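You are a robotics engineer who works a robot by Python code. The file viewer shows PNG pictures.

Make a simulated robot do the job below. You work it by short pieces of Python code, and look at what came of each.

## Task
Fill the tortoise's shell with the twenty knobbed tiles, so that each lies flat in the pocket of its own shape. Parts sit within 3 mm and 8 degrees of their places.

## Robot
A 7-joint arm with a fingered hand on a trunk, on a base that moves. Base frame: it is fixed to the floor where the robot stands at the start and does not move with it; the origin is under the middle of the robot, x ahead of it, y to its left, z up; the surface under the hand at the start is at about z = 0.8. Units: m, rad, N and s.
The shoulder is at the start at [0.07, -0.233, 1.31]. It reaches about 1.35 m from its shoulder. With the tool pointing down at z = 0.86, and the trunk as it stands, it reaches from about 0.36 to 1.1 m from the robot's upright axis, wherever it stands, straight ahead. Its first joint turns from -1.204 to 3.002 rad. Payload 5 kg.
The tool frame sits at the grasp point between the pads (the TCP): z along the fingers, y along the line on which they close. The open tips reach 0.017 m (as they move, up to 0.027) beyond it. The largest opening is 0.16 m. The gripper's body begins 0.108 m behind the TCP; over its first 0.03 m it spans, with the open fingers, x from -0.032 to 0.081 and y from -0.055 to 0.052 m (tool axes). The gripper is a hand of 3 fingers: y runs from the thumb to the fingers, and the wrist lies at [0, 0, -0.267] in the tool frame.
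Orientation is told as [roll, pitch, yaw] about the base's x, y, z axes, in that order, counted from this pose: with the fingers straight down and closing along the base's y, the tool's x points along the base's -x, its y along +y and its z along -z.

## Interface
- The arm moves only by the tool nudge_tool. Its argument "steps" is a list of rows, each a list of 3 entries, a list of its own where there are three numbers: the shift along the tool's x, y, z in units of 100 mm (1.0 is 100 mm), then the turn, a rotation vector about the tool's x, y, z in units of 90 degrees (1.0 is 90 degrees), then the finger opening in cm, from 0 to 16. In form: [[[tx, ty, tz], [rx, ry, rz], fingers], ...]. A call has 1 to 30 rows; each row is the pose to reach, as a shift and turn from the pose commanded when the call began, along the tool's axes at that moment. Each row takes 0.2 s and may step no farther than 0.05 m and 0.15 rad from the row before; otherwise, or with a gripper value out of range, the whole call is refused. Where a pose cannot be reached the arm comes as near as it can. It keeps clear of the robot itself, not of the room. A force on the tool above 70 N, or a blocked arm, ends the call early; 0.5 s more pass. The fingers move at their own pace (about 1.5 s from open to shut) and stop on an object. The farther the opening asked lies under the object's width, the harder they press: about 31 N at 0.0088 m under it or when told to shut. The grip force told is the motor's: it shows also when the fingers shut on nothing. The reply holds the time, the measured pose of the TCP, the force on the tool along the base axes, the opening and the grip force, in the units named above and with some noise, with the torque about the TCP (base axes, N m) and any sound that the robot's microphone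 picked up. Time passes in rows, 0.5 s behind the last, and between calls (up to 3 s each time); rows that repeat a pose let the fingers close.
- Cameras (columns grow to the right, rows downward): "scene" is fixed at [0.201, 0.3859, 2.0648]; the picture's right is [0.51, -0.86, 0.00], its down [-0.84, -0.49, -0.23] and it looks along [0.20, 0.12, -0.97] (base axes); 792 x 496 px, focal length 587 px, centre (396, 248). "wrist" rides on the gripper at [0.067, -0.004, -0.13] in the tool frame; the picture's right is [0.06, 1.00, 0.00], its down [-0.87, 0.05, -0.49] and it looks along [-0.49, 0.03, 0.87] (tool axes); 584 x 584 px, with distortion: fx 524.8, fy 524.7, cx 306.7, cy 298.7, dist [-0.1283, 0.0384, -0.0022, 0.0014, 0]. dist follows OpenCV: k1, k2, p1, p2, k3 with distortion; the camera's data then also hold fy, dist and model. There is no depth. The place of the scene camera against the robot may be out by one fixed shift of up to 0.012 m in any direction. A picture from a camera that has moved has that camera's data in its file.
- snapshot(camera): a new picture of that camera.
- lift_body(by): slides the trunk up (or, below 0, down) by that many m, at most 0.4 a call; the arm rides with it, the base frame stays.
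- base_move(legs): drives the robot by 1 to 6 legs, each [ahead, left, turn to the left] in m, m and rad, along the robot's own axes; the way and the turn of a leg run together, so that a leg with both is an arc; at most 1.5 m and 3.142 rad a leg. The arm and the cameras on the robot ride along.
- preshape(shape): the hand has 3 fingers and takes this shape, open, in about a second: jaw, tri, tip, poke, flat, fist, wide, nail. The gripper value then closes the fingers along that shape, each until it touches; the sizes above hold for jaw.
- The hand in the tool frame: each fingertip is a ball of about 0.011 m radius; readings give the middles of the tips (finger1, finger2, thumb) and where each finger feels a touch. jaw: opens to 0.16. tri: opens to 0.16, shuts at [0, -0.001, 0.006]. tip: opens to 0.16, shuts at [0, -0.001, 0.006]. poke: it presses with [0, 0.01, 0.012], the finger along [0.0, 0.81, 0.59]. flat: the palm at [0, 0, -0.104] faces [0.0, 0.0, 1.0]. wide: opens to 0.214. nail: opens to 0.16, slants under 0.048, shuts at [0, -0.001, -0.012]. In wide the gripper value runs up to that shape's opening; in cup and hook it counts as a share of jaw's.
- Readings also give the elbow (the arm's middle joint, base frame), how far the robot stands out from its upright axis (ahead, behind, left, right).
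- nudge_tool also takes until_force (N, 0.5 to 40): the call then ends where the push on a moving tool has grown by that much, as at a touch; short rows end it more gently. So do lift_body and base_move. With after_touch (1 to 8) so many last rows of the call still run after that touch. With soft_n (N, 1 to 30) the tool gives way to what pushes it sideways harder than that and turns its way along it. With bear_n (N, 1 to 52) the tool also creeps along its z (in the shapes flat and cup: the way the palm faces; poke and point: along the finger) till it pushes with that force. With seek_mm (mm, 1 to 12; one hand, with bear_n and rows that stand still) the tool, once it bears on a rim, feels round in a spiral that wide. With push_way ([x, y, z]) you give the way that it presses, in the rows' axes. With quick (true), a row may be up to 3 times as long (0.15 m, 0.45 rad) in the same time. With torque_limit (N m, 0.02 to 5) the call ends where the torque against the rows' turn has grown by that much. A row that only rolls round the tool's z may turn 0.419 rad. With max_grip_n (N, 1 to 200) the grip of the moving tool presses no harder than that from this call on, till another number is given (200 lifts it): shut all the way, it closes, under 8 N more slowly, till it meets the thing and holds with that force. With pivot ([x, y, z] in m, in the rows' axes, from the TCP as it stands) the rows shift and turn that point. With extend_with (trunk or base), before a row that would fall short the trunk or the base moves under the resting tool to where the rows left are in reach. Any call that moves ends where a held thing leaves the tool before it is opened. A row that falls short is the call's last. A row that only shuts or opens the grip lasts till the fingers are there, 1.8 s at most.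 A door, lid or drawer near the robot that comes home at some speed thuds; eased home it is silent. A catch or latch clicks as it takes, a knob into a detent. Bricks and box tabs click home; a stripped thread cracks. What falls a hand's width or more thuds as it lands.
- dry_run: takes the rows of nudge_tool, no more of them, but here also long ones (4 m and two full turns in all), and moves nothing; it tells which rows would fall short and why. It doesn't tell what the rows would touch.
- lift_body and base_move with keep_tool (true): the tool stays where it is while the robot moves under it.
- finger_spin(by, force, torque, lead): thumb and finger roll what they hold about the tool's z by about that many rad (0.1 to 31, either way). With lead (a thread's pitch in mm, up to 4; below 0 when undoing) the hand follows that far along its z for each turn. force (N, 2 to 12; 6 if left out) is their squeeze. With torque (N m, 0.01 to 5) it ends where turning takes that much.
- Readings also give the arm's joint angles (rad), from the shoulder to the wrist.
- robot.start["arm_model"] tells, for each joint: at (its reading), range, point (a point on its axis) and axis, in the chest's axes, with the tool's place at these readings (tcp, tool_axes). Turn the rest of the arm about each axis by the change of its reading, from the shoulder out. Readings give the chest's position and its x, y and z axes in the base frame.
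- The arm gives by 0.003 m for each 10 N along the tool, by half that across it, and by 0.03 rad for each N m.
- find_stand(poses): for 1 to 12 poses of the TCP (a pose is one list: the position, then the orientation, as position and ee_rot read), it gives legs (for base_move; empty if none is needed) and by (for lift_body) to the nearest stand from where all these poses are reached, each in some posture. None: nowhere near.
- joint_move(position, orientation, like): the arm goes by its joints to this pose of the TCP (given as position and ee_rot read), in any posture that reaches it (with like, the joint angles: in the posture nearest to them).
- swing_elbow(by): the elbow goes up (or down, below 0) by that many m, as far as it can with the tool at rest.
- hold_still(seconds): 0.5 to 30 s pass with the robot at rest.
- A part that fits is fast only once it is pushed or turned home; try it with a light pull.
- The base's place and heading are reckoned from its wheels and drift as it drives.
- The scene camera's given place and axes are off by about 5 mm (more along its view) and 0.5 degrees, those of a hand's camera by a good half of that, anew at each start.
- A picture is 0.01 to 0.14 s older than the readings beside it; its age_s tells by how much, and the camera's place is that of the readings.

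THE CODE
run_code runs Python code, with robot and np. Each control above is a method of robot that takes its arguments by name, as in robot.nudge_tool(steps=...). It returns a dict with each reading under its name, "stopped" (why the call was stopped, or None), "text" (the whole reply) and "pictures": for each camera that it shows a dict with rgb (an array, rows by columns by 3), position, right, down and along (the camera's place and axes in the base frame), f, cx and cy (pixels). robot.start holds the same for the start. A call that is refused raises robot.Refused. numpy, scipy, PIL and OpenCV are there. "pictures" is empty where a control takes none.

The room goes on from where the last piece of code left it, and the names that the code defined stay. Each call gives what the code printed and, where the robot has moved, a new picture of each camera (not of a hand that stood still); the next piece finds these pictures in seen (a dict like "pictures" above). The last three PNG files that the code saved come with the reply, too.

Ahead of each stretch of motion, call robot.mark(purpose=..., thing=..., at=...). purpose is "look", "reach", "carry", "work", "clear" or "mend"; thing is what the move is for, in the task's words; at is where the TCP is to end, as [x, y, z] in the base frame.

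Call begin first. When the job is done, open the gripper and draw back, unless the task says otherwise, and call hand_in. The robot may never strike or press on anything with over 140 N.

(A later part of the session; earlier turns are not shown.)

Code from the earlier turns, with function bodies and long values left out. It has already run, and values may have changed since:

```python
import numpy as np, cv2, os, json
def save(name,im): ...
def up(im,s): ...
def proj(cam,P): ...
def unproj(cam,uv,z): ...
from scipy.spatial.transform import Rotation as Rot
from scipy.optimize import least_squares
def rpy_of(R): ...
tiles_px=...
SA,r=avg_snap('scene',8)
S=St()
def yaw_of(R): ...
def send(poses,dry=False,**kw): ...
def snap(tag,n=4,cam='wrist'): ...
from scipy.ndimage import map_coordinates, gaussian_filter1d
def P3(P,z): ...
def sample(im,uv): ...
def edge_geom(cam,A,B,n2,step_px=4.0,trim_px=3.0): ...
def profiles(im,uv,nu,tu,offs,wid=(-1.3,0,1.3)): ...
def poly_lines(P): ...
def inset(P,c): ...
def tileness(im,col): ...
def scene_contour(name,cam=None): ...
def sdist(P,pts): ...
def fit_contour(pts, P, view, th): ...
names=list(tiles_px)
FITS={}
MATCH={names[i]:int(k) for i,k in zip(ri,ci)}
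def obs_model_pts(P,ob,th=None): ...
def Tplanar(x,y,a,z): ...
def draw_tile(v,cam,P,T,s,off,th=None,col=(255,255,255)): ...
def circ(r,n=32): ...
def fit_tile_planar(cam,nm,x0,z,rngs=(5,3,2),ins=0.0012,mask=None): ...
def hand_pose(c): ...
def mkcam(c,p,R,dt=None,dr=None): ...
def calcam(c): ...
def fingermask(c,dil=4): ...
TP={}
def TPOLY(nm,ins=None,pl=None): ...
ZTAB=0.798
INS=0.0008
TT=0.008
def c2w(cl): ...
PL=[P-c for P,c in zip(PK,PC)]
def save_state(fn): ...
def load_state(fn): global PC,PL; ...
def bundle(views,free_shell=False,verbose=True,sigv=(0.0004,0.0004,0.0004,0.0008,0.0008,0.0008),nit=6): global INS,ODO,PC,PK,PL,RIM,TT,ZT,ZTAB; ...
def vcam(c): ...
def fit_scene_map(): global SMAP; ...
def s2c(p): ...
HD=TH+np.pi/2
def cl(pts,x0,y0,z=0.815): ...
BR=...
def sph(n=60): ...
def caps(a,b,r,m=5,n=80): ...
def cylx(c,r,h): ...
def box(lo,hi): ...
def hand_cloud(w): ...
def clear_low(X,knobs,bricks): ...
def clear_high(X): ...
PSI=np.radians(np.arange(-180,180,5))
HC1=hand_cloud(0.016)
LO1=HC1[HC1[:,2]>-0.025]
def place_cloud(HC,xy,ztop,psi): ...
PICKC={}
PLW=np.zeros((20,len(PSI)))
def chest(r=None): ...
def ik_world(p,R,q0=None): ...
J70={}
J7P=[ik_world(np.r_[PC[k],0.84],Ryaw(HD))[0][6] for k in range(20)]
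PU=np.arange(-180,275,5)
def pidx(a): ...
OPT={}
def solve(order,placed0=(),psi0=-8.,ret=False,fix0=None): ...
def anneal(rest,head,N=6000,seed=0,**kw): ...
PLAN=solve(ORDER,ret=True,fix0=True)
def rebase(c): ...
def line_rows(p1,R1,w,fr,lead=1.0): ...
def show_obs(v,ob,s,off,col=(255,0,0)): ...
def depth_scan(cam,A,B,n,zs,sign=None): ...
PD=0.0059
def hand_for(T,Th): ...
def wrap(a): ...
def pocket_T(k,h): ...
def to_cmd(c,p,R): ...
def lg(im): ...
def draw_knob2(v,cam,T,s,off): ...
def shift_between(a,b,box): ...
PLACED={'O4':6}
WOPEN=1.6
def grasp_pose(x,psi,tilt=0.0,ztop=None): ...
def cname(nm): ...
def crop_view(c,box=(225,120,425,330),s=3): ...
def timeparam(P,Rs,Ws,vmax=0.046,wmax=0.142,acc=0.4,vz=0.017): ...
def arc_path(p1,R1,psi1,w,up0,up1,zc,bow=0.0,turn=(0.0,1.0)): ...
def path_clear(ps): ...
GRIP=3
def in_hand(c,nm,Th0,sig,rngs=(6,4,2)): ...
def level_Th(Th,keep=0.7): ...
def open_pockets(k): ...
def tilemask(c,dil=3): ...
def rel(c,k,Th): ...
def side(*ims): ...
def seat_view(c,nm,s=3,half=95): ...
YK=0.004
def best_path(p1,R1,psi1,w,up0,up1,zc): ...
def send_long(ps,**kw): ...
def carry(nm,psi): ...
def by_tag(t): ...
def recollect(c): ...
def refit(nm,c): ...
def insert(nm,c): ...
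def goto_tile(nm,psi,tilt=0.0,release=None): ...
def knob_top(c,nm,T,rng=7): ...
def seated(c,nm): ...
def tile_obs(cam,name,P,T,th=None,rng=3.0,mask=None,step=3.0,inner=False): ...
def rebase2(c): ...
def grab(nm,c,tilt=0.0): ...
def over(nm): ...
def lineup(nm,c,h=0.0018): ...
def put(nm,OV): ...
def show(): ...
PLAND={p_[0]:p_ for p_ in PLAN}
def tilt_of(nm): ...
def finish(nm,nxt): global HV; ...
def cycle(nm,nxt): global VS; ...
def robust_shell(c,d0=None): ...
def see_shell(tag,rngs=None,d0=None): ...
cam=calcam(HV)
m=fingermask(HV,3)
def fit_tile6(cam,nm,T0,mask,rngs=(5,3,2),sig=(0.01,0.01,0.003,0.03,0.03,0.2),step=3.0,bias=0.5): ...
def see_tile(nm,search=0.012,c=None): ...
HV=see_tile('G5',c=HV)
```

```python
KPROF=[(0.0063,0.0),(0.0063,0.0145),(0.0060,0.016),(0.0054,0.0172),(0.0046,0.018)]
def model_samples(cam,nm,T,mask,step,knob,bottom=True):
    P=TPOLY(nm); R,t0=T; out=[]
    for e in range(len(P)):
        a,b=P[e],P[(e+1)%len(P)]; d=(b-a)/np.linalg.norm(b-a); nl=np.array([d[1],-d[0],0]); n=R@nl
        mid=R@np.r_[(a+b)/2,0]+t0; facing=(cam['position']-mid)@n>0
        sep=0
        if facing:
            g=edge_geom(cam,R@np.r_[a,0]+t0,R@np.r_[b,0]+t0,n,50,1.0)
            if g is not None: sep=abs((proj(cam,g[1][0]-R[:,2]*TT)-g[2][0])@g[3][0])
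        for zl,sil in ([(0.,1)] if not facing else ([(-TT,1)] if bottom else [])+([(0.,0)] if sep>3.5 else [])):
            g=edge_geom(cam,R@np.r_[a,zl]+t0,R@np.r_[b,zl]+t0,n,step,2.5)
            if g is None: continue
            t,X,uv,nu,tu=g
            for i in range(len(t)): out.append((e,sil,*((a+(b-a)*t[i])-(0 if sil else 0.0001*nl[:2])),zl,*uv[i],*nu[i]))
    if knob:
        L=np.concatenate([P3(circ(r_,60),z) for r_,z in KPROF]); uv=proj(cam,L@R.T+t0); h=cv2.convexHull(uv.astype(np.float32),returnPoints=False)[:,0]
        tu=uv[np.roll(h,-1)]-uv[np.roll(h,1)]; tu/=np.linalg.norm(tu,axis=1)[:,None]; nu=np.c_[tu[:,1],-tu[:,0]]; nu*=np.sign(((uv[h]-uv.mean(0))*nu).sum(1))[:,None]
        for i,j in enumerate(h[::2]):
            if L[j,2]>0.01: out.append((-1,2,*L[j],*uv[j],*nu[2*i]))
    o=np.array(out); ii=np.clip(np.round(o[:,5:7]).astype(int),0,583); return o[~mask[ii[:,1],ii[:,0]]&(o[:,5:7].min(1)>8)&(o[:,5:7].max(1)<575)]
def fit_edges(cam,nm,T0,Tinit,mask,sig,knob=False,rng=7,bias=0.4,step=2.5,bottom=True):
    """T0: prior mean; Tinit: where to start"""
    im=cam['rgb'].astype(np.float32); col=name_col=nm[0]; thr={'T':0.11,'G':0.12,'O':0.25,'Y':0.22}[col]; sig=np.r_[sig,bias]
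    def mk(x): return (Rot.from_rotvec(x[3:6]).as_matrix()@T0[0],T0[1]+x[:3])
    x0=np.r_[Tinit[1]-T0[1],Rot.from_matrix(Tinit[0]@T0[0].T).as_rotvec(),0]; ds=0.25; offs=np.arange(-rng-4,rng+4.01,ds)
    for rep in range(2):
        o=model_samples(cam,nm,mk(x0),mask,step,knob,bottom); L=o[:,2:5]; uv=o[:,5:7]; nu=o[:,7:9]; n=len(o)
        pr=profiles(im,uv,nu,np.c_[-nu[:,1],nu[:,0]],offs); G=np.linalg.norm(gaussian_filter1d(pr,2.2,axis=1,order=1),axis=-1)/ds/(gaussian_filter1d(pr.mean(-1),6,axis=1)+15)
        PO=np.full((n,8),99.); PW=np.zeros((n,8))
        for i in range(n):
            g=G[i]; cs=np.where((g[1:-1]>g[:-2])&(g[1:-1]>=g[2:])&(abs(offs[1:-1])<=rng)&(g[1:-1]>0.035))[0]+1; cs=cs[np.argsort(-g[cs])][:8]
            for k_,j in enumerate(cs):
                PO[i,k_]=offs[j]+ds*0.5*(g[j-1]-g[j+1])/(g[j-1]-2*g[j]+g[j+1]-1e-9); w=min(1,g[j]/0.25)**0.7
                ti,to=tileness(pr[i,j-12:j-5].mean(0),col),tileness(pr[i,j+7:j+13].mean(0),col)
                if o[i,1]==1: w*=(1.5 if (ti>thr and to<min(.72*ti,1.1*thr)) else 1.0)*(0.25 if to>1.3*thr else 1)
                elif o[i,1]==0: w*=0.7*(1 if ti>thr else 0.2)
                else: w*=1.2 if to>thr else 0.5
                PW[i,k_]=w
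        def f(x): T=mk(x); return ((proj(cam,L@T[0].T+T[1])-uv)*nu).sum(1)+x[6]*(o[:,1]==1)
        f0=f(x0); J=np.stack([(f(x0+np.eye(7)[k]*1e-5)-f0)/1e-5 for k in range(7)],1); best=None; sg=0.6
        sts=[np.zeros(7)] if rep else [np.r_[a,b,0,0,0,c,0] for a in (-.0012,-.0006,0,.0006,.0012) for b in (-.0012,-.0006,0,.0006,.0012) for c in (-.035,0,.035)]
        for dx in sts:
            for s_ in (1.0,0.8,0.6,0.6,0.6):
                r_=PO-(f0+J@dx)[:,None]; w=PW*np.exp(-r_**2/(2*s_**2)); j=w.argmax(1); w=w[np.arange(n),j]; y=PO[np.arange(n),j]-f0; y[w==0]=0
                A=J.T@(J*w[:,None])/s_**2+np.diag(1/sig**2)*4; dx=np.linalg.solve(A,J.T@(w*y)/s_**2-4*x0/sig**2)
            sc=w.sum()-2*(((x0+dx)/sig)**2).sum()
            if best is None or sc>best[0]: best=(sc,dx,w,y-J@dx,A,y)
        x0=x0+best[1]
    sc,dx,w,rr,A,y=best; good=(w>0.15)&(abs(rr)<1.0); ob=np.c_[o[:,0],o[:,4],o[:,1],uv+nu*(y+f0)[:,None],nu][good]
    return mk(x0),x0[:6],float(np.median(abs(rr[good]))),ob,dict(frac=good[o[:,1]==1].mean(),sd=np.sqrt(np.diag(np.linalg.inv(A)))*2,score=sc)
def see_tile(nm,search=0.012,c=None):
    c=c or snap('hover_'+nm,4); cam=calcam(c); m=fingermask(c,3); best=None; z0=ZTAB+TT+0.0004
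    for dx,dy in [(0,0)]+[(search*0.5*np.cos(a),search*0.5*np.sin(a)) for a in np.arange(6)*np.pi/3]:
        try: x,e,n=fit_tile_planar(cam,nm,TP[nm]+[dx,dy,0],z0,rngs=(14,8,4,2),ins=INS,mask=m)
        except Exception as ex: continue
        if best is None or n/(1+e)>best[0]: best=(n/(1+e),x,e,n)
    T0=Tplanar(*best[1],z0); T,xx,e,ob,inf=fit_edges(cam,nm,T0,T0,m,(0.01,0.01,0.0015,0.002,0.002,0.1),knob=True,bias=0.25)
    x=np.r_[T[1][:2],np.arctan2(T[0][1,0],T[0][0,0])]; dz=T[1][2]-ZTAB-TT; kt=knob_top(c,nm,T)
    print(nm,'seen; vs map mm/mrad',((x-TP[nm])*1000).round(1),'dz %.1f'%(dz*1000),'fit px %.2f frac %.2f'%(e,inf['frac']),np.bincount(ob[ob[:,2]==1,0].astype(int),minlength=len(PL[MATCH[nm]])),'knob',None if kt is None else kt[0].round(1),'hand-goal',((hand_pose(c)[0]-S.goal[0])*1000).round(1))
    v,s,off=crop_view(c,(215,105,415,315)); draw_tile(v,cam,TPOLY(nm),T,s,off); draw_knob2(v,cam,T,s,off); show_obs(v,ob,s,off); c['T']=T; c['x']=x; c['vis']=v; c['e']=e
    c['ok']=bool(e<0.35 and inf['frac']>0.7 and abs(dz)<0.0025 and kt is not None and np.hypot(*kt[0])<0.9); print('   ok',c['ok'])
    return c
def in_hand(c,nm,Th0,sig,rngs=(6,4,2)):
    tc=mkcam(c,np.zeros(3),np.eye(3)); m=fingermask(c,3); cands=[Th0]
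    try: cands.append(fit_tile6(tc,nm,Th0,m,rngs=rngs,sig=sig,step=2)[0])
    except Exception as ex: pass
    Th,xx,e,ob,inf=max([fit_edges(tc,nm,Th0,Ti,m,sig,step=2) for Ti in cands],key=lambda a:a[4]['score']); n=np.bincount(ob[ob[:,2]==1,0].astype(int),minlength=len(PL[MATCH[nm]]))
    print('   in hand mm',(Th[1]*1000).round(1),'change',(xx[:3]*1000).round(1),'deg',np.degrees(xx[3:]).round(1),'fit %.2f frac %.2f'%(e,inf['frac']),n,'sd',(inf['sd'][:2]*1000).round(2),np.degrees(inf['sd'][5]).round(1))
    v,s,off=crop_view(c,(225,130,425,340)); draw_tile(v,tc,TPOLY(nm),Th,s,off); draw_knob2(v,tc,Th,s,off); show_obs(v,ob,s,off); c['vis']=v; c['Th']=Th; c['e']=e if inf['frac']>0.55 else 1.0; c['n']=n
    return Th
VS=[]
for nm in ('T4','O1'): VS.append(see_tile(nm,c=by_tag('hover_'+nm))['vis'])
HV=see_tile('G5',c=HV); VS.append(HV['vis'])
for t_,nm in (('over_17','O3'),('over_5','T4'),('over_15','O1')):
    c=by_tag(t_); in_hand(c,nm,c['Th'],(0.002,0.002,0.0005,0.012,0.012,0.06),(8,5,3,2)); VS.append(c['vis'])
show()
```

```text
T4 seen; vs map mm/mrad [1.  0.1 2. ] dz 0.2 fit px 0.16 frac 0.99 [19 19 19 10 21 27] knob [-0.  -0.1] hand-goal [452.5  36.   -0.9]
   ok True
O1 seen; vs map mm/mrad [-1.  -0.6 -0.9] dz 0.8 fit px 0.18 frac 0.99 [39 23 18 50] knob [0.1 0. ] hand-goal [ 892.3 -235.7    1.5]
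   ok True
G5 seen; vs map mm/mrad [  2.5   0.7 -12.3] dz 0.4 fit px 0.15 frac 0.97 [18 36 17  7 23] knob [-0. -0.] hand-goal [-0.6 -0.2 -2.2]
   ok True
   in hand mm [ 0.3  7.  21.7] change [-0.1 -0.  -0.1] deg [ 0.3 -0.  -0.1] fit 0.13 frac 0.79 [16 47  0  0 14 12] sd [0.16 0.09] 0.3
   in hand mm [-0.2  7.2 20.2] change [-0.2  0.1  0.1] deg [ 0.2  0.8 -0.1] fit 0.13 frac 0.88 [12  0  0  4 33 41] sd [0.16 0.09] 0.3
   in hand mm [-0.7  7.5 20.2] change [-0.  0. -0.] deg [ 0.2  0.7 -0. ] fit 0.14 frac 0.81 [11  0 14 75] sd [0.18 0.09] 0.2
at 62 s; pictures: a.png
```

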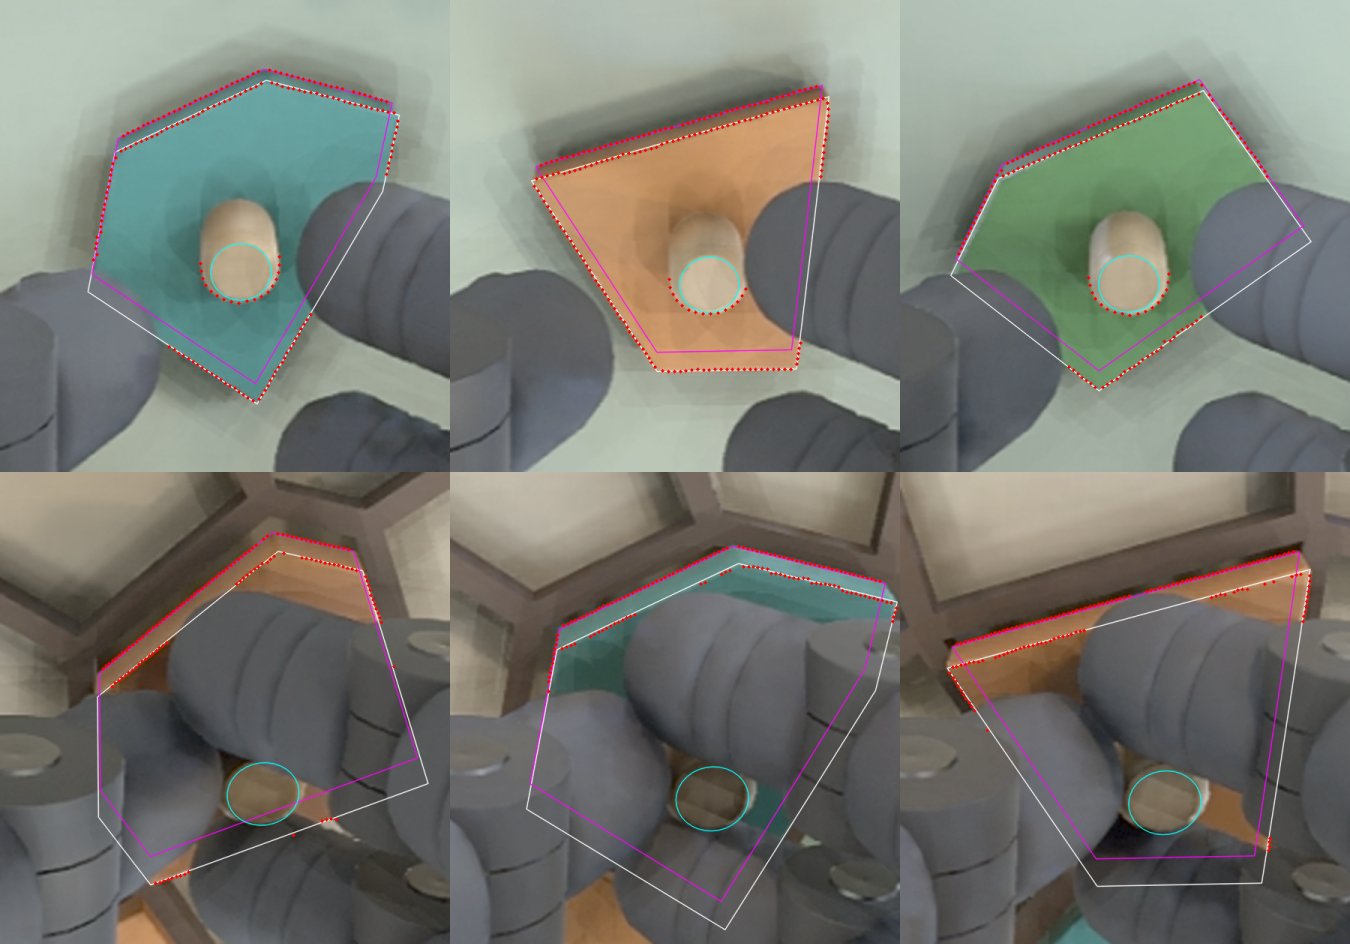

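```python
_ms=model_samples
def model_samples(cam,nm,T,mask,step,knob,bottom=True):
    o=_ms(cam,nm,T,mask,step,knob,bottom); N=np.array([l[0] for l in poly_lines(TPOLY(nm))]); i=o[:,1]==0
    o[i,2:4]-=0.0002*N[o[i,0].astype(int)]; return o
for nm in ('O5','G4','G3','G6','Y4'): TP[nm]=TP[nm]+[0.002,0.0003,0]
cycle('G5','Y2')
```

```text
t 65.2 pos [0.0958 0.6109 0.8311] (u -0.1891 v 0.5887) rot [0.006, 0.0, 1.575] F [-0.5, -0.3, 0.7] w 0.0 gf 3.2 stop None
   q [1.642, 0.096, -1.927, 2.016, -1.222, -0.087, 1.4] elbow u,v,z [0.2  0.68 1.34] chest z 1.3127 cmd-meas mm [-1.2  0.8 -2.3]
   [[0.0157, 0.0075, 0.0056], [-0.015, 0.0062, 0.0061], [0.0001, -0.01, 0.0052]] [[0.0062, 0.0069, 0.0074], [-0.0056, 0.0046, 0.0075], [-0.0006, 0.001, 0.0073]]
   in hand mm [ 0.1  5.6 22.2] change [0.1 0.6 1. ] deg [0.1 0.1 0.1] fit 0.25 frac 0.95 [20 53 14  0 10] sd [0.2 0.1] 0.3
   path rows 23 bow 0 (0, 1) wall clearance 96
t 71.0 pos [0.735  0.4225 0.8561] (u 0.4665 v 0.7079) rot [0.003, -0.002, -2.204] F [0.1, -0.8, 0.7] w 0.0 gf 3.0 stop None
   q [1.902, 1.141, -2.222, 1.873, -1.203, 0.021, -2.304] elbow u,v,z [0.67 0.37 1.38] chest z 1.312 cmd-meas mm [ 0.1 -1.6 -2.3]
   [[0.0142, 0.0058, 0.0053], [-0.015, 0.0062, 0.0061], [-0.0003, -0.0091, 0.004]] None psi 171
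   shell fit [ 1.9 -0.1 -0.2  0.4  2.3 -1.8] n 579 px 0.14 wl 49.5
numpy/_core/fromnumeric.py:3860: RuntimeWarning: Mean of empty slice.
  return _methods._mean(a, axis=axis, dtype=dtype,
numpy/_core/_methods.py:144: RuntimeWarning: invalid value encountered in scalar divide
  ret = ret.dtype.type(ret / rcount)
   in hand mm [ 0.6  6.7 22.4] change [ 0.7 -0.5  0.2] deg [-0.2 -0.1 -0.4] fit 0.16 frac 0.78 [24 52 19  1  7] sd [0.19 0.11] 0.3
   tile vs pocket mm [ 1.   2.4 11.7] deg [-0.2 -0.1  0.3]
   correction mm [-0.7 -1.8 -4. ]
   F [-0.6, -0.6, 0.3] None
   shell fit [ 1.8  0.7 -1.5 -1.1  1.2 -1.1] n 575 px 0.12 wl 50.5
   in hand mm [ 1.2  6.7 22. ] change [ 0.6 -0.  -0.2] deg [0.1 0.1 0.4] fit 0.12 frac 0.76 [26 54 19  1  2] sd [0.19 0.11] 0.3
   tile vs pocket mm [0.7 1.4 8.3] deg [-0.  -0.1 -0.1]
   last move mm [ -0.7  -1.4 -10.2]
t 73.3 pos [0.7326 0.4182 0.8424] (u 0.4663 v 0.7030) rot [-0.005, 0.0, -2.204] F [-1.0, 0.5, -0.3] w 0.0 gf 3.2 stop None
   q [1.88, 1.148, -2.222, 1.873, -1.18, 0.009, -2.311] elbow u,v,z [0.67 0.37 1.37] chest z 1.312 cmd-meas mm [ 0.4  0.7 -0.2]
   [[0.0142, 0.0058, 0.0053], [-0.015, 0.0062, 0.0061], [-0.0003, -0.0091, 0.004]] None
   shell fit [ 2.3  1.  -0.5  0.3  1.2  1.2] n 339 px 0.15 wl 35.5
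   tile vs pocket mm [-0.9 -0.2 -1.7] deg [ 0.4  0.2 -0.1] pressed extra 1.9
   path rows 12 bow 0 (0, 1) wall clearance 127
   released: F [-0.1, 0.8, -1.0] w 0.0108 [[0.0146, 0.0155, 0.0068], [-0.0153, 0.0154, 0.0057], [-0.0002, -0.018, 0.004]] None
   shell fit [ 1.6  0.9 -0.1  1.5  2.1  0.3] n 577 px 0.12 wl 48.5
   seat G5 knob top off mm (array([-1.1, -1.1]), 53, 1.77) far edges px []
t 77.8 pos [0.3977 0.4569 0.8654] (u 0.1498 v 0.5869) rot [-0.006, -0.001, -2.205] F [-0.6, -0.3, -0.5] w 0.015 gf 0.0 stop None
   q [1.798, 0.757, -2.105, 2.323, -1.18, -0.136, -1.499] elbow u,v,z [0.53 0.54 1.39] chest z 1.3146 cmd-meas mm [-0.3 -2.2 -0.8]
   stands out v 0.680
Y2 seen; vs map mm/mrad [-0.6  1.8  9.8] dz 1.4 fit px 0.27 frac 0.89 [ 7 25  1 37  5 33] knob [ 0.1 -0. ] hand-goal [-0.9  1.3 -0.1]
   ok True
at 78 s; pictures: scene, wrist, a.png
```

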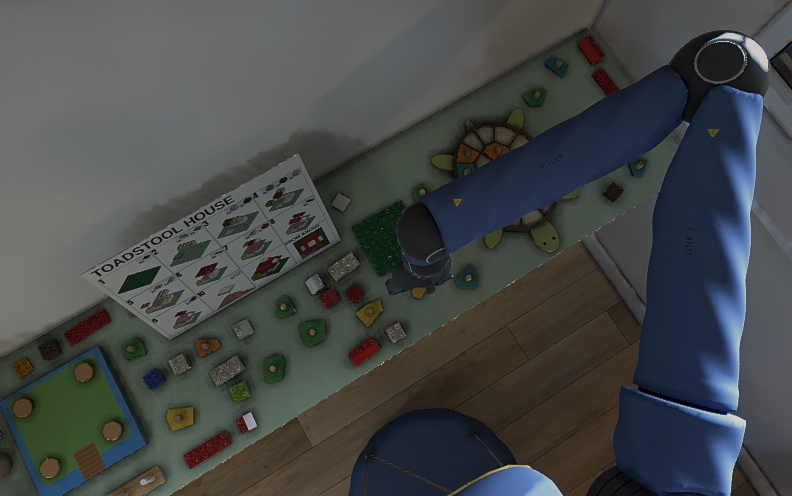

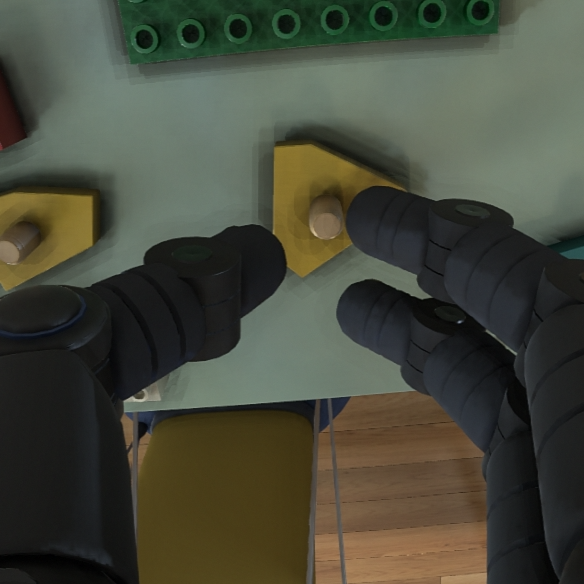

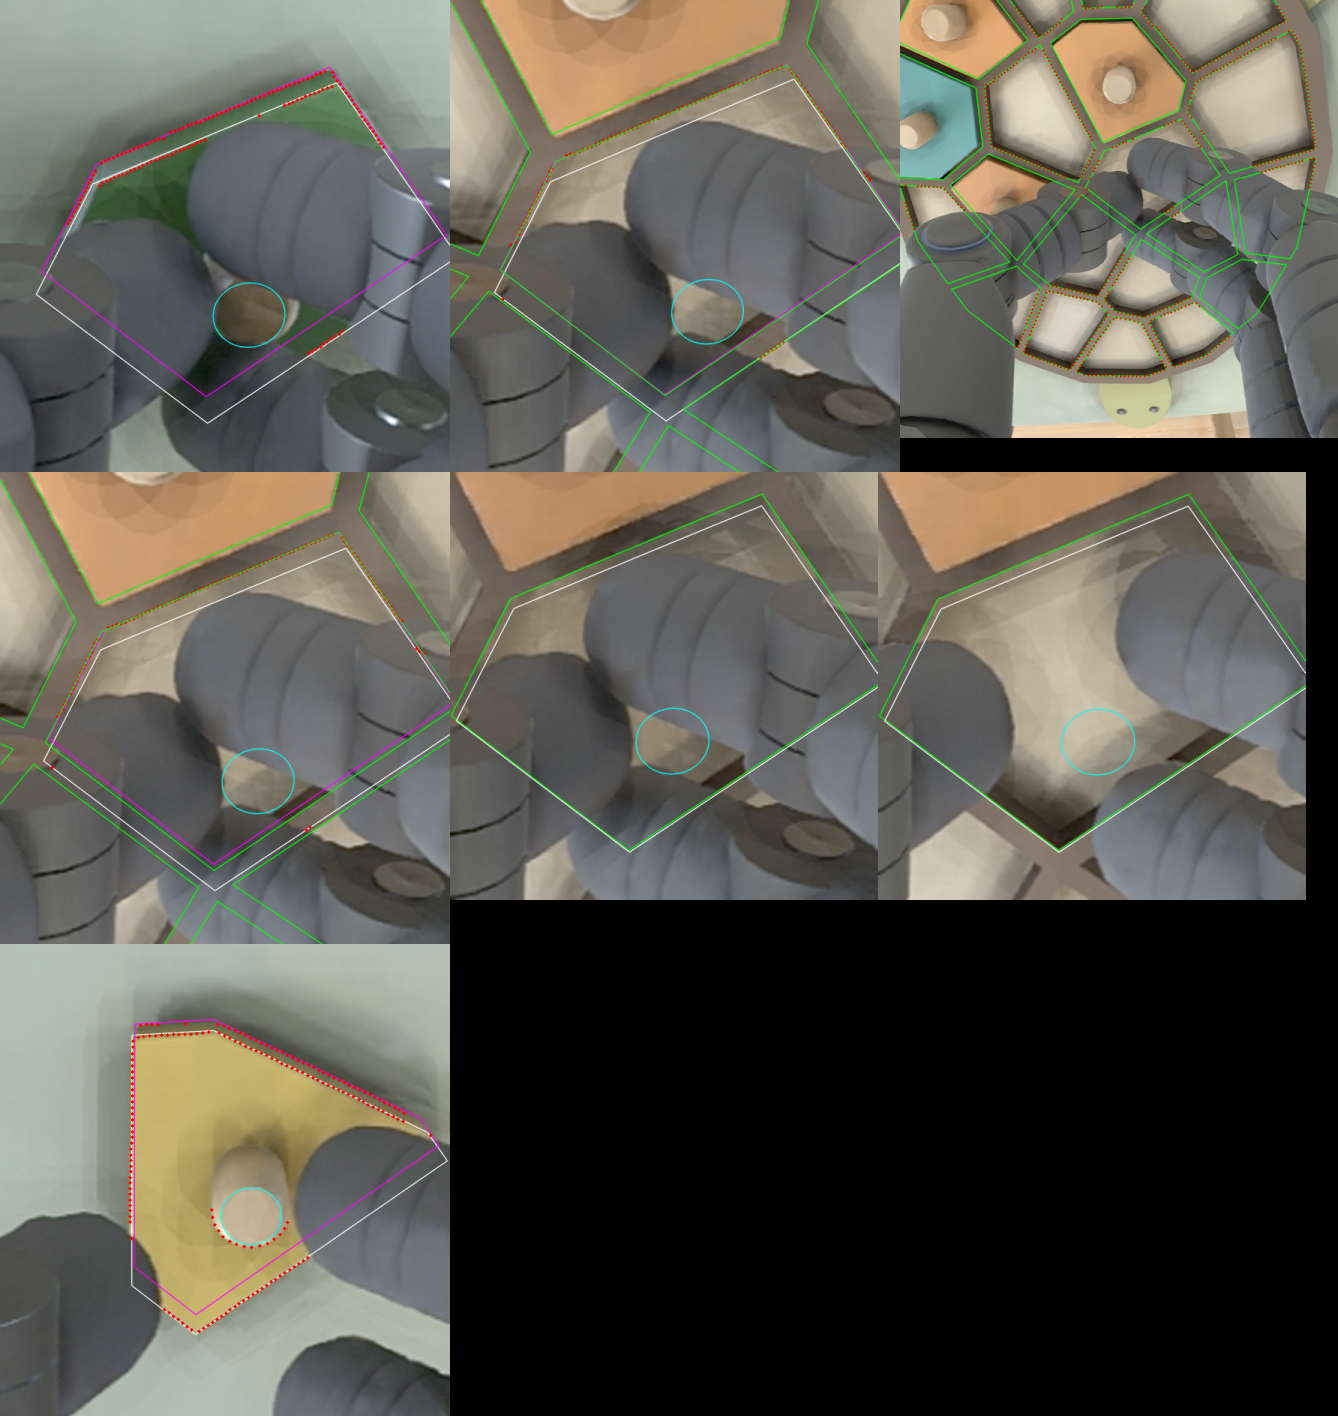

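```python
del PLACED['G5']
SN=snap('scene5',6,'scene'); u,v=tiles_px['G5']
print('G5 shift px',shift_between(SA['rgb'],SN['rgb'],(u-18,v-20,u+18,v+20)),'ref',shift_between(SA['rgb'],SN['rgb'],(205,350,255,405)))
save('a.png',side(up(lg(SA['rgb'][v-70:v+60,u-80:u+70]),4),up(lg(SN['rgb'][v-70:v+60,u-80:u+70]),4)))
for nm in ('T4','O3','O1','G5'):
    h=by_tag('hover_'+nm); g=by_tag('grip_'+nm); print(nm,'hover z',hand_pose(h)[0][2].round(4),h['r']['position'][2],'grip z',hand_pose(g)[0][2].round(4),g['r']['position'][2],'chest',h['r']['chest position'][2],g['r']['chest position'][2],'touch z',[t and t[2] for t in g['r']['touch']])
print(by_tag('over_18')['r']['text'])
```

```text
G5 shift px (array([-3.159, -0.814], dtype=float32), 0.925) ref (array([-0.067,  0.048], dtype=float32), 0.985)
T4 hover z 0.8637 0.8635 grip z 0.8281 0.8285 chest 1.3114 1.3111 touch z [0.0057, 0.0061, 0.0055]
O3 hover z 0.8625 0.8639 grip z 0.8279 0.8284 chest 1.3123 1.3162 touch z [0.0065, 0.0063, 0.0052]
O1 hover z 0.8661 0.8651 grip z 0.8288 0.8291 chest 1.3129 1.3122 touch z [0.0046, 0.0051, 0.005]
G5 hover z 0.8624 0.8627 grip z 0.8303 0.8311 chest 1.3127 1.3127 touch z [0.0074, 0.0075, 0.0073]
clock: 71.8
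position: [0.735, 0.4212, 0.8516]
ee_rot: [0.003, -0.002, -2.204]
wrist_force: [-0.6, -0.6, 0.3]
moment: [-0.01, 0.0, 0.05]
width: 0.0
grasp_force: 3.0
shape: tri
fingertips: [[0.0142, 0.0058, 0.0053], [-0.015, 0.0062, 0.0061], [-0.0003, -0.0091, 0.004]]
joint angles: [1.895, 1.143, -2.222, 1.873, -1.199, 0.016, -2.306]
elbow: [0.7631, 0.0243, 1.3706]
joints allow a turn about the tool's z of: [5.236, -0.698]
trunk travel left (down, up): [-0.703, 0.237]
robot x, y, heading: [-0.035, 0.082, 1.082]
stands out: [0.75, 0.28, 0.28, 0.835]
chest position: [-0.0282, 0.0836, 1.312]
chest axes: [[0.4696, 0.8829, -0.0036], [-0.8829, 0.4696, 0.0056], [0.0067, 0.0005, 1.0]]
at 78 s; pictures: a.png
```

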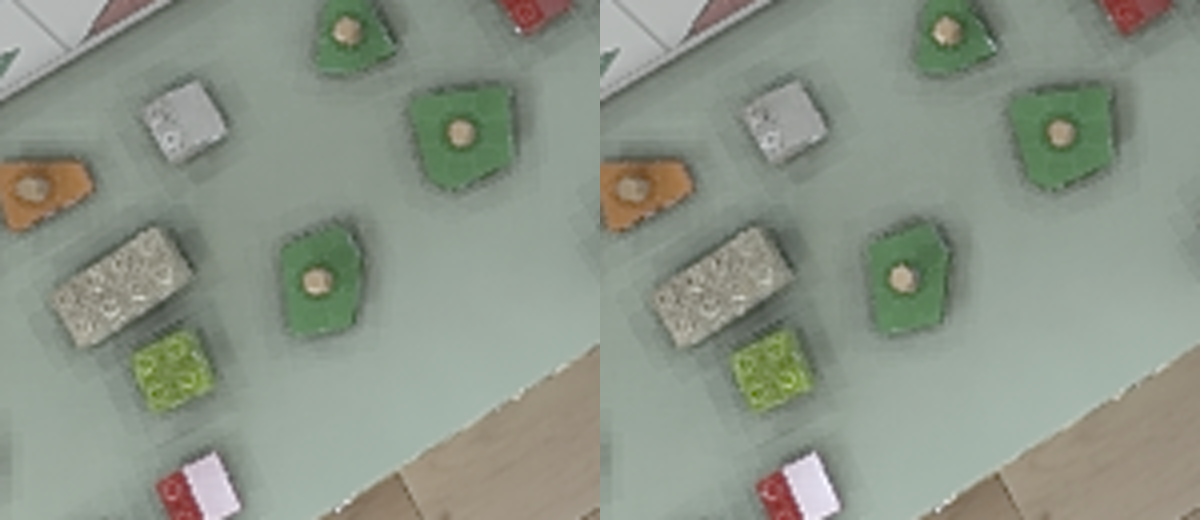

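```python
tiles_px['G5']=(274,368); uv=scene_contour('G5',SN); pts=unproj(SN,uv,0.808)[:,:2]; c_=pts.mean(0); view=unproj(SN,proj(SN,np.r_[c_,0.80]),0.808)[:2]-c_
f=fit_contour(pts,PL[18],view,TT); old=FITS['G5',18]; print(f,old)
TP['G5']=by_tag('hover_G5')['x']+np.r_[s2c(f[1])-s2c(old[1]),wrap(f[2]-old[2]-0.028)]; print(TP['G5'],by_tag('hover_G5')['x'])
YKP=0.004
def replan(head,psi0,N=6000,seeds=3):
    global OPT,PLAN,PLAND
    rest=[n for n in names if n not in PLACED]; OPT={}
    for nm in rest:
        k=MATCH[nm]; rot=np.degrees(wrap(TP[nm][2])); o=[]
        near=[P for P in BR if sdist(P,TP[nm][None,:2])[0][0]<0.07]
        PICKC[nm]=np.array([(clear_low(place_cloud(LO1,TP[nm][:2],ZTAB+TT,a),[],near),clear_high(place_cloud(HC1,TP[nm][:2],ZTAB+TT,a))) for a in PSI])
        for rr in (rot,rot-360*np.sign(rot)):
            if abs(rr)>215: continue
            for pp in PU:
                pg=pp+rr
                if abs(J7P[k]-np.radians(pp))>2.75 or abs(J70[nm]-np.radians(pg))>2.75: continue
                lo,hi=PICKC[nm][pidx(pg)]
                if nm=='T1':
                    if abs((pg+180)%360-180)>3: continue
                elif lo<0.006 or hi<0.02: continue
                if head and nm==head[0] and abs(pg-psi0)>4: continue
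                if PLW[k,pidx(pp)]<0.03: continue
                o.append((pp,pg,abs(rr)*0.5+(0.015-min(lo,0.015))*3000+(0.04-min(hi,0.04))*1000))
        OPT[nm]=np.array(o)
    kw=dict(placed0=list(PLACED.values()),psi0=psi0,fix0=bool(head))
    bs=[anneal([n for n in rest if n not in head],head,N,s,**kw) for s in range(seeds)]; print([round(b[0]) for b in bs])
    PLAN=solve(head+min(bs)[1],ret=True,**kw); PLAND={p_[0]:p_ for p_ in PLAN}
    for p_ in PLAN: print(p_[0],p_[1],'pick %.0f place %.0f clear %.1f'%(p_[2],p_[3],min(p_[4],.099)*1000),'pick clear %.0f %.0f'%tuple(np.minimum(PICKC[p_[0]][pidx(p_[2])],.099)*1000))
TP['Y2']=HV['x']
replan(['Y2'],np.degrees(S.psi),7000,4)
```

```text
(np.float64(0.8522212523863335), array([0.10336231, 0.62697637]), np.float64(-2.521215549887253), np.float64(0.8784625227852173)) (np.float64(0.7773039382016191), array([0.10544538, 0.6207943 ]), np.float64(-2.522033144537186), np.float64(1.4028056082780742))
[ 0.08831508  0.61786881 -2.53332561] [ 0.09057707  0.61173372 -2.5061432 ]
[1126, 1144, 1092, 1139]
Y2 1 pick 171 place 15 clear 99.0 pick clear 99 99
G1 16 pick 9 place -60 clear 5.9 pick clear 99 50
G6 0 pick -59 place -120 clear 11.5 pick clear 16 40
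O2 2 pick -110 place 10 clear 9.9 pick clear 20 99
Y3 4 pick 14 place 110 clear 12.5 pick clear 11 99
G5 18 pick 40 place 185 clear 17.1 pick clear 18 99
G3 8 pick 181 place 5 clear 18.7 pick clear 21 36
T1 11 pick -2 place 155 clear 16.9 pick clear 99 20
G2 12 pick 159 place 135 clear 13.9 pick clear 99 72
T5 3 pick 136 place 5 clear 9.0 pick clear 99 99
T3 19 pick -7 place 55 clear 7.4 pick clear 21 55
G4 10 pick 77 place 25 clear 8.3 pick clear 23 89
T2 9 pick 22 place -110 clear 9.0 pick clear 99 99
Y1 13 pick -82 place -10 clear 7.1 pick clear 27 93
O5 7 pick -1 place -60 clear 8.0 pick clear 6 33
Y4 14 pick -49 place 20 clear 8.9 pick clear 99 99
at 78 s; pictures: none, as the robot has not moved
```

```python
ZG=0.8277
def zest(c,Tz=None):
    zs=[hand_pose(c)[0][2],c['r']['position'][2]]
    if Tz is not None: zs.append(zs[0]-(Tz-ZTAB-TT)+0.0006)
    return float(np.mean(zs))
def tile_in_hand_colour(c,nm):
    tc=mkcam(c,np.zeros(3),np.eye(3)); P=inset(TPOLY(nm),0.002); g=np.array(np.meshgrid(np.arange(-.04,.04,.0015),np.arange(-.04,.04,.0015))).reshape(2,-1).T; g=g[(sdist(P,g)[0]<0)&(np.linalg.norm(g,axis=1)>0.012)]
    uv=proj(tc,P3(g,0)@S.Th[0].T+S.Th[1]); ii=np.round(uv).astype(int); ok=~fingermask(c,3)[ii[:,1],ii[:,0]]; t=tileness(sample(c['rgb'].astype(np.float32),uv[ok]),nm[0])
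    return float((t>{'T':0.11,'G':0.12,'O':0.25,'Y':0.22}[nm[0]]).mean()) if ok.sum() else 0.
def grab(nm,c,tilt=0.0,purpose='reach'):
    rebase(c); T=c['T']; zg=ZG+abs(tilt)*0.012
    pg,Rg=grasp_pose(c['x'],wrap(yaw_of(S.Rc)-HD),tilt); pg[2]=S.pc[2]+zg+0.0002-zest(c,T[1][2])
    robot.mark(purpose=purpose,thing=cname(nm),at=[float(a) for a in pg])
    r=send(line_rows(pg,Rg,WOPEN,[0.2,0.55,0.82,0.96,1.0],2.5)); b=snap('down_'+nm,3); cam=calcam(b); T0=Tplanar(*c['x'],ZTAB+TT+0.0006); m=fingermask(b,3)
    try: Ti=fit_tile6(cam,nm,T0,m,rngs=(12,6,3,2),sig=(0.004,0.004,0.001,0.002,0.002,0.03))[0]
    except Exception: Ti=T0
    Tb,xx,e,ob,inf=max([fit_edges(cam,nm,T0,Tq,m,(0.004,0.004,0.0015,0.002,0.002,0.03),knob=True,bias=0.25) for Tq in (T0,Ti)],key=lambda a:a[4]['score'])
    p,R=hand_pose(b); th=R.T@(Tb[1]+[0,0,0.014]-p); z=zest(b,Tb[1][2]); tch=[t for t in (r.get('touch') or []) if t]
    print('   down: z %.4f (%.4f %.4f) depth %.1f knob in hand %s frac %.2f'%(z,p[2],r['position'][2],(p[2]-Tb[1][2])*1000,(th[:2]*1000).round(1),inf['frac']),'F',r['wrist_force'],'touch',tch,r['stopped'])
    off=th[:2]-[0,YK]
    if r['stopped'] or np.abs(off).max()>0.006 or abs(z-zg)>0.005: print('CHECK the descent'); return None
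    dz=zg-z; dz=dz-0.0003 if dz<-0.0004 else (dz if (dz>0.0005 and tch) else 0.)
    if tch and r['wrist_force'][2]>2: dz=max(dz,0.0003*r['wrist_force'][2])
    elif tch: dz=max(dz,0)
    dxy=np.where(np.abs(off)>[0.0012,0.002],off*0.7,0); d=np.r_[(R@np.r_[dxy,0])[:2],dz]; ps=[(S.pc+d,S.Rc,WOPEN)] if np.abs(d).max()>0 else []
    r=send(ps+[(S.pc+d,S.Rc,0.0)],max_grip_n=GRIP); g=snap('grip_'+nm,4); S.held=nm
    print('   shut: trim mm',(d*1000).round(1),'z %.4f'%zest(g),'F',r['wrist_force'],r['fingertips'],r.get('touch'))
    p=p+d; Th0=(R.T@Tb[0],R.T@(np.r_[Tb[1][:2],0]-np.r_[p[:2],0])+[0,0,0]); t=Th0[1]; t[2]=0.5*(p[2]-Tb[1][2]+0.0003)+0.5*(zest(g)-ZTAB-TT); t[0]*=0.5; t[1]=0.5*t[1]+0.5*0.0065
    S.Th=in_hand(g,nm,(Th0[0],t),(0.003,0.003,0.0005,0.008,0.008,0.1),(10,6,3,2)); S.Th0=(S.Th[0].copy(),S.Th[1].copy()); rebase2(g)
    tz=[t[2]-f[2] for t,f in zip((r.get('touch') or [None]*3)[:2],r['fingertips']) if t]; g['ok']=len(tz)==2 and g['e']<0.45 and abs(S.Th[1][0])<0.003 and zest(g)<zg+0.0016
    return g
def holding(c,nm):
    t=c['r'].get('touch') or []; f=tile_in_hand_colour(c,nm); ok=sum(x is not None for x in t)>=1 and f>0.6
    if not ok: print('   NOT HELD? colour %.2f'%f,t)
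    return ok
def seated(c,nm):
    k=MATCH[nm]; T0=pocket_T(k,-PD); cam=vcam(c); m=fingermask(c,3); kt=knob_top(c,nm,T0)
    P=inset(TPOLY(nm),0.003); g=np.array(np.meshgrid(np.arange(-.04,.04,.002),np.arange(-.04,.04,.002))).reshape(2,-1).T; g=g[(sdist(P,g)[0]<0)&(np.linalg.norm(g,axis=1)>0.014)]
    uv=proj(cam,P3(g,0)+T0[1]); ii=np.clip(np.round(uv).astype(int),0,583); ok=~m[ii[:,1],ii[:,0]]; f=(tileness(sample(c['rgb'].astype(np.float32),uv[ok]),nm[0])>{'T':0.11,'G':0.12,'O':0.25,'Y':0.22}[nm[0]]).mean()
    print('   seat',nm,'knob top off mm',None if kt is None else (kt[0].round(1),int(kt[1]),round(float(kt[2]),2)),'colour %.2f'%f)
    return kt is not None and np.hypot(*kt[0])<1.7 and kt[2]<0.8 and f>0.7
def cycle(nm,nxt,purpose='reach'):
    global VS
    VS=[]
    try:
        assert HV['tag']=='hover_'+nm and HV['ok']
        G=grab(nm,HV,tilt_of(nm),purpose)
        if G is None: return
        VS.append(G['vis'])
        if not G['ok']: print('CHECK the grip'); return
        rest(nm,nxt)
    finally:
        if VS: show()
def rest(nm,nxt):
    carry(nm,np.radians(PLAND[nm][3])); S.OV=over(nm); VS.extend([S.OV['vis'],S.OV['vis2']])
    if not holding(S.OV,nm): return
    if put(nm,S.OV) is None: return
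    finish(nm,nxt)
cycle('Y2','G1')
```

```text
(edge 3 taken as top edge)
   down: z 0.8278 (0.8275 0.8287) depth 19.4 knob in hand [-0.   2.2] frac 0.89 F [0.6, 0.8, -0.7] touch [] None
   shut: trim mm [0. 0. 0.] z 0.8279 F [-0.8, 0.1, 2.0] [[0.0143, 0.0075, 0.0063], [-0.0148, 0.0097, 0.0062], [-0.0002, -0.0119, 0.0046]] [[0.0062, 0.0074, 0.0057], [-0.0114, 0.0075, 0.0105], [-0.0073, -0.0122, 0.0171]]
   in hand mm [-0.5  5.3 19.9] change [-0.5  1.  -0.3] deg [-0.1 -0.4  1.6] fit 0.22 frac 0.72 [14 17  0 14  6 22] sd [0.18 0.08] 0.3
   path rows 24 bow 0 (0, 1) wall clearance 160
t 85.8 pos [0.672  0.3218 0.8489] (u 0.4555 v 0.5896) rot [0.008, 0.01, 1.386] F [0.2, -1.2, -0.1] w 0.0001 gf 3.2 stop None
   q [1.843, 1.332, -2.129, 2.114, -1.295, -0.091, 0.45] elbow u,v,z [0.71 0.27 1.34] chest z 1.3129 cmd-meas mm [-0.6  0.5  2.5]
   [[0.0143, 0.0075, 0.0063], [-0.0148, 0.0097, 0.0062], [0.0001, -0.0115, 0.0034]] [[0.0057, 0.0076, 0.0048], [-0.0061, 0.0089, 0.0063], [-0.0002, -0.0011, 0.0062]] psi 16
   shell fit [ 0.3 -0.1 -0.7 -0.6 -1.9  0.5] n 353 px 0.07 wl 34.5
   in hand mm [-0.3  5.8 19.9] change [ 0.1 -1.4 -0. ] deg [-0.2  0.7 -0.9] fit 0.18 frac 0.85 [11 12  0 19 19 25] sd [0.18 0.08] 0.3
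   tile vs pocket mm [ 1.5 -1.1  9.3] deg [-0.6  0.5  1.1]
   correction mm [-1.2  0.5 -1.6]
   F [-0.4, 0.1, 0.0] None
   shell fit [ 0.4  0.3  0.   0.2 -1.1  0.6] n 365 px 0.08 wl 39.5
   in hand mm [-0.3  5.7 19.9] change [ 0.  -0.1  0. ] deg [ 0.3  0.3 -0.1] fit 0.21 frac 0.83 [10 12  0 19 19 24] sd [0.18 0.08] 0.2
   tile vs pocket mm [0.4 0.6 7.6] deg [-0.2 -0.2 -0.2]
   last move mm [-0.3 -0.6 -8.1]
t 87.7 pos [0.6706 0.3221 0.8412] (u 0.4541 v 0.5893) rot [0.002, -0.008, 1.361] F [1.1, -1.0, 1.4] w 0.0001 gf 3.0 stop None
   q [1.836, 1.335, -2.149, 2.119, -1.26, -0.119, 0.469] elbow u,v,z [0.71 0.27 1.34] chest z 1.315 cmd-meas mm [-1.1 -0.1 -1.1]
   [[0.0143, 0.0075, 0.0063], [-0.0148, 0.0097, 0.0062], [0.0006, -0.01, 0.0043]] [[0.0084, 0.0077, 0.0073], [-0.0061, 0.0088, 0.0066], [0.0021, -0.0064, 0.0108]]
   shell fit [-0.3 -0.6 -1.5 -0.3 -1.   1.8] n 367 px 0.08 wl 38.5
   tile vs pocket mm [ 0.3 -0.2  0.2] deg [-0.1 -0.2 -0.2] pressed extra 0.4
   path rows 11 bow 0 (0, 1) wall clearance 45
   released: F [0.3, -0.1, 1.8] w 0.0132 [[0.0146, 0.0153, 0.0068], [-0.0151, 0.0163, 0.0059], [-0.0001, -0.0192, 0.0052]] [[0.016, 0.0124, 0.018], None, None]
   shell fit [ 0.5  0.5 -1.4  0.9 -0.6  0.5] n 396 px 0.08 wl 37.5
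   seat Y2 knob top off mm (array([-0.5, -0.2]), 53, 0.32) colour 0.95
t 91.3 pos [0.9296 0.4523 0.8641] (u 0.6269 v 0.8220) rot [-0.001, 0.005, 1.265] F [0.2, 0.5, -0.2] w 0.0142 gf 0.1 stop None
   q [1.796, 1.061, -2.14, 1.349, -1.232, 0.178, 0.106] elbow u,v,z [0.65 0.41 1.36] chest z 1.315 cmd-meas mm [-0.3 -0.1  0.5]
   stands out v 0.893
G1 seen; vs map mm/mrad [ 1.  -0.9 -1.2] dz 0.9 fit px 0.19 frac 0.99 [37  2 22 42 12] knob [-0.1 -0. ] hand-goal [ 0.  -0.1 -1.5]
   ok True
at 91 s; pictures: scene, wrist, a.png
```

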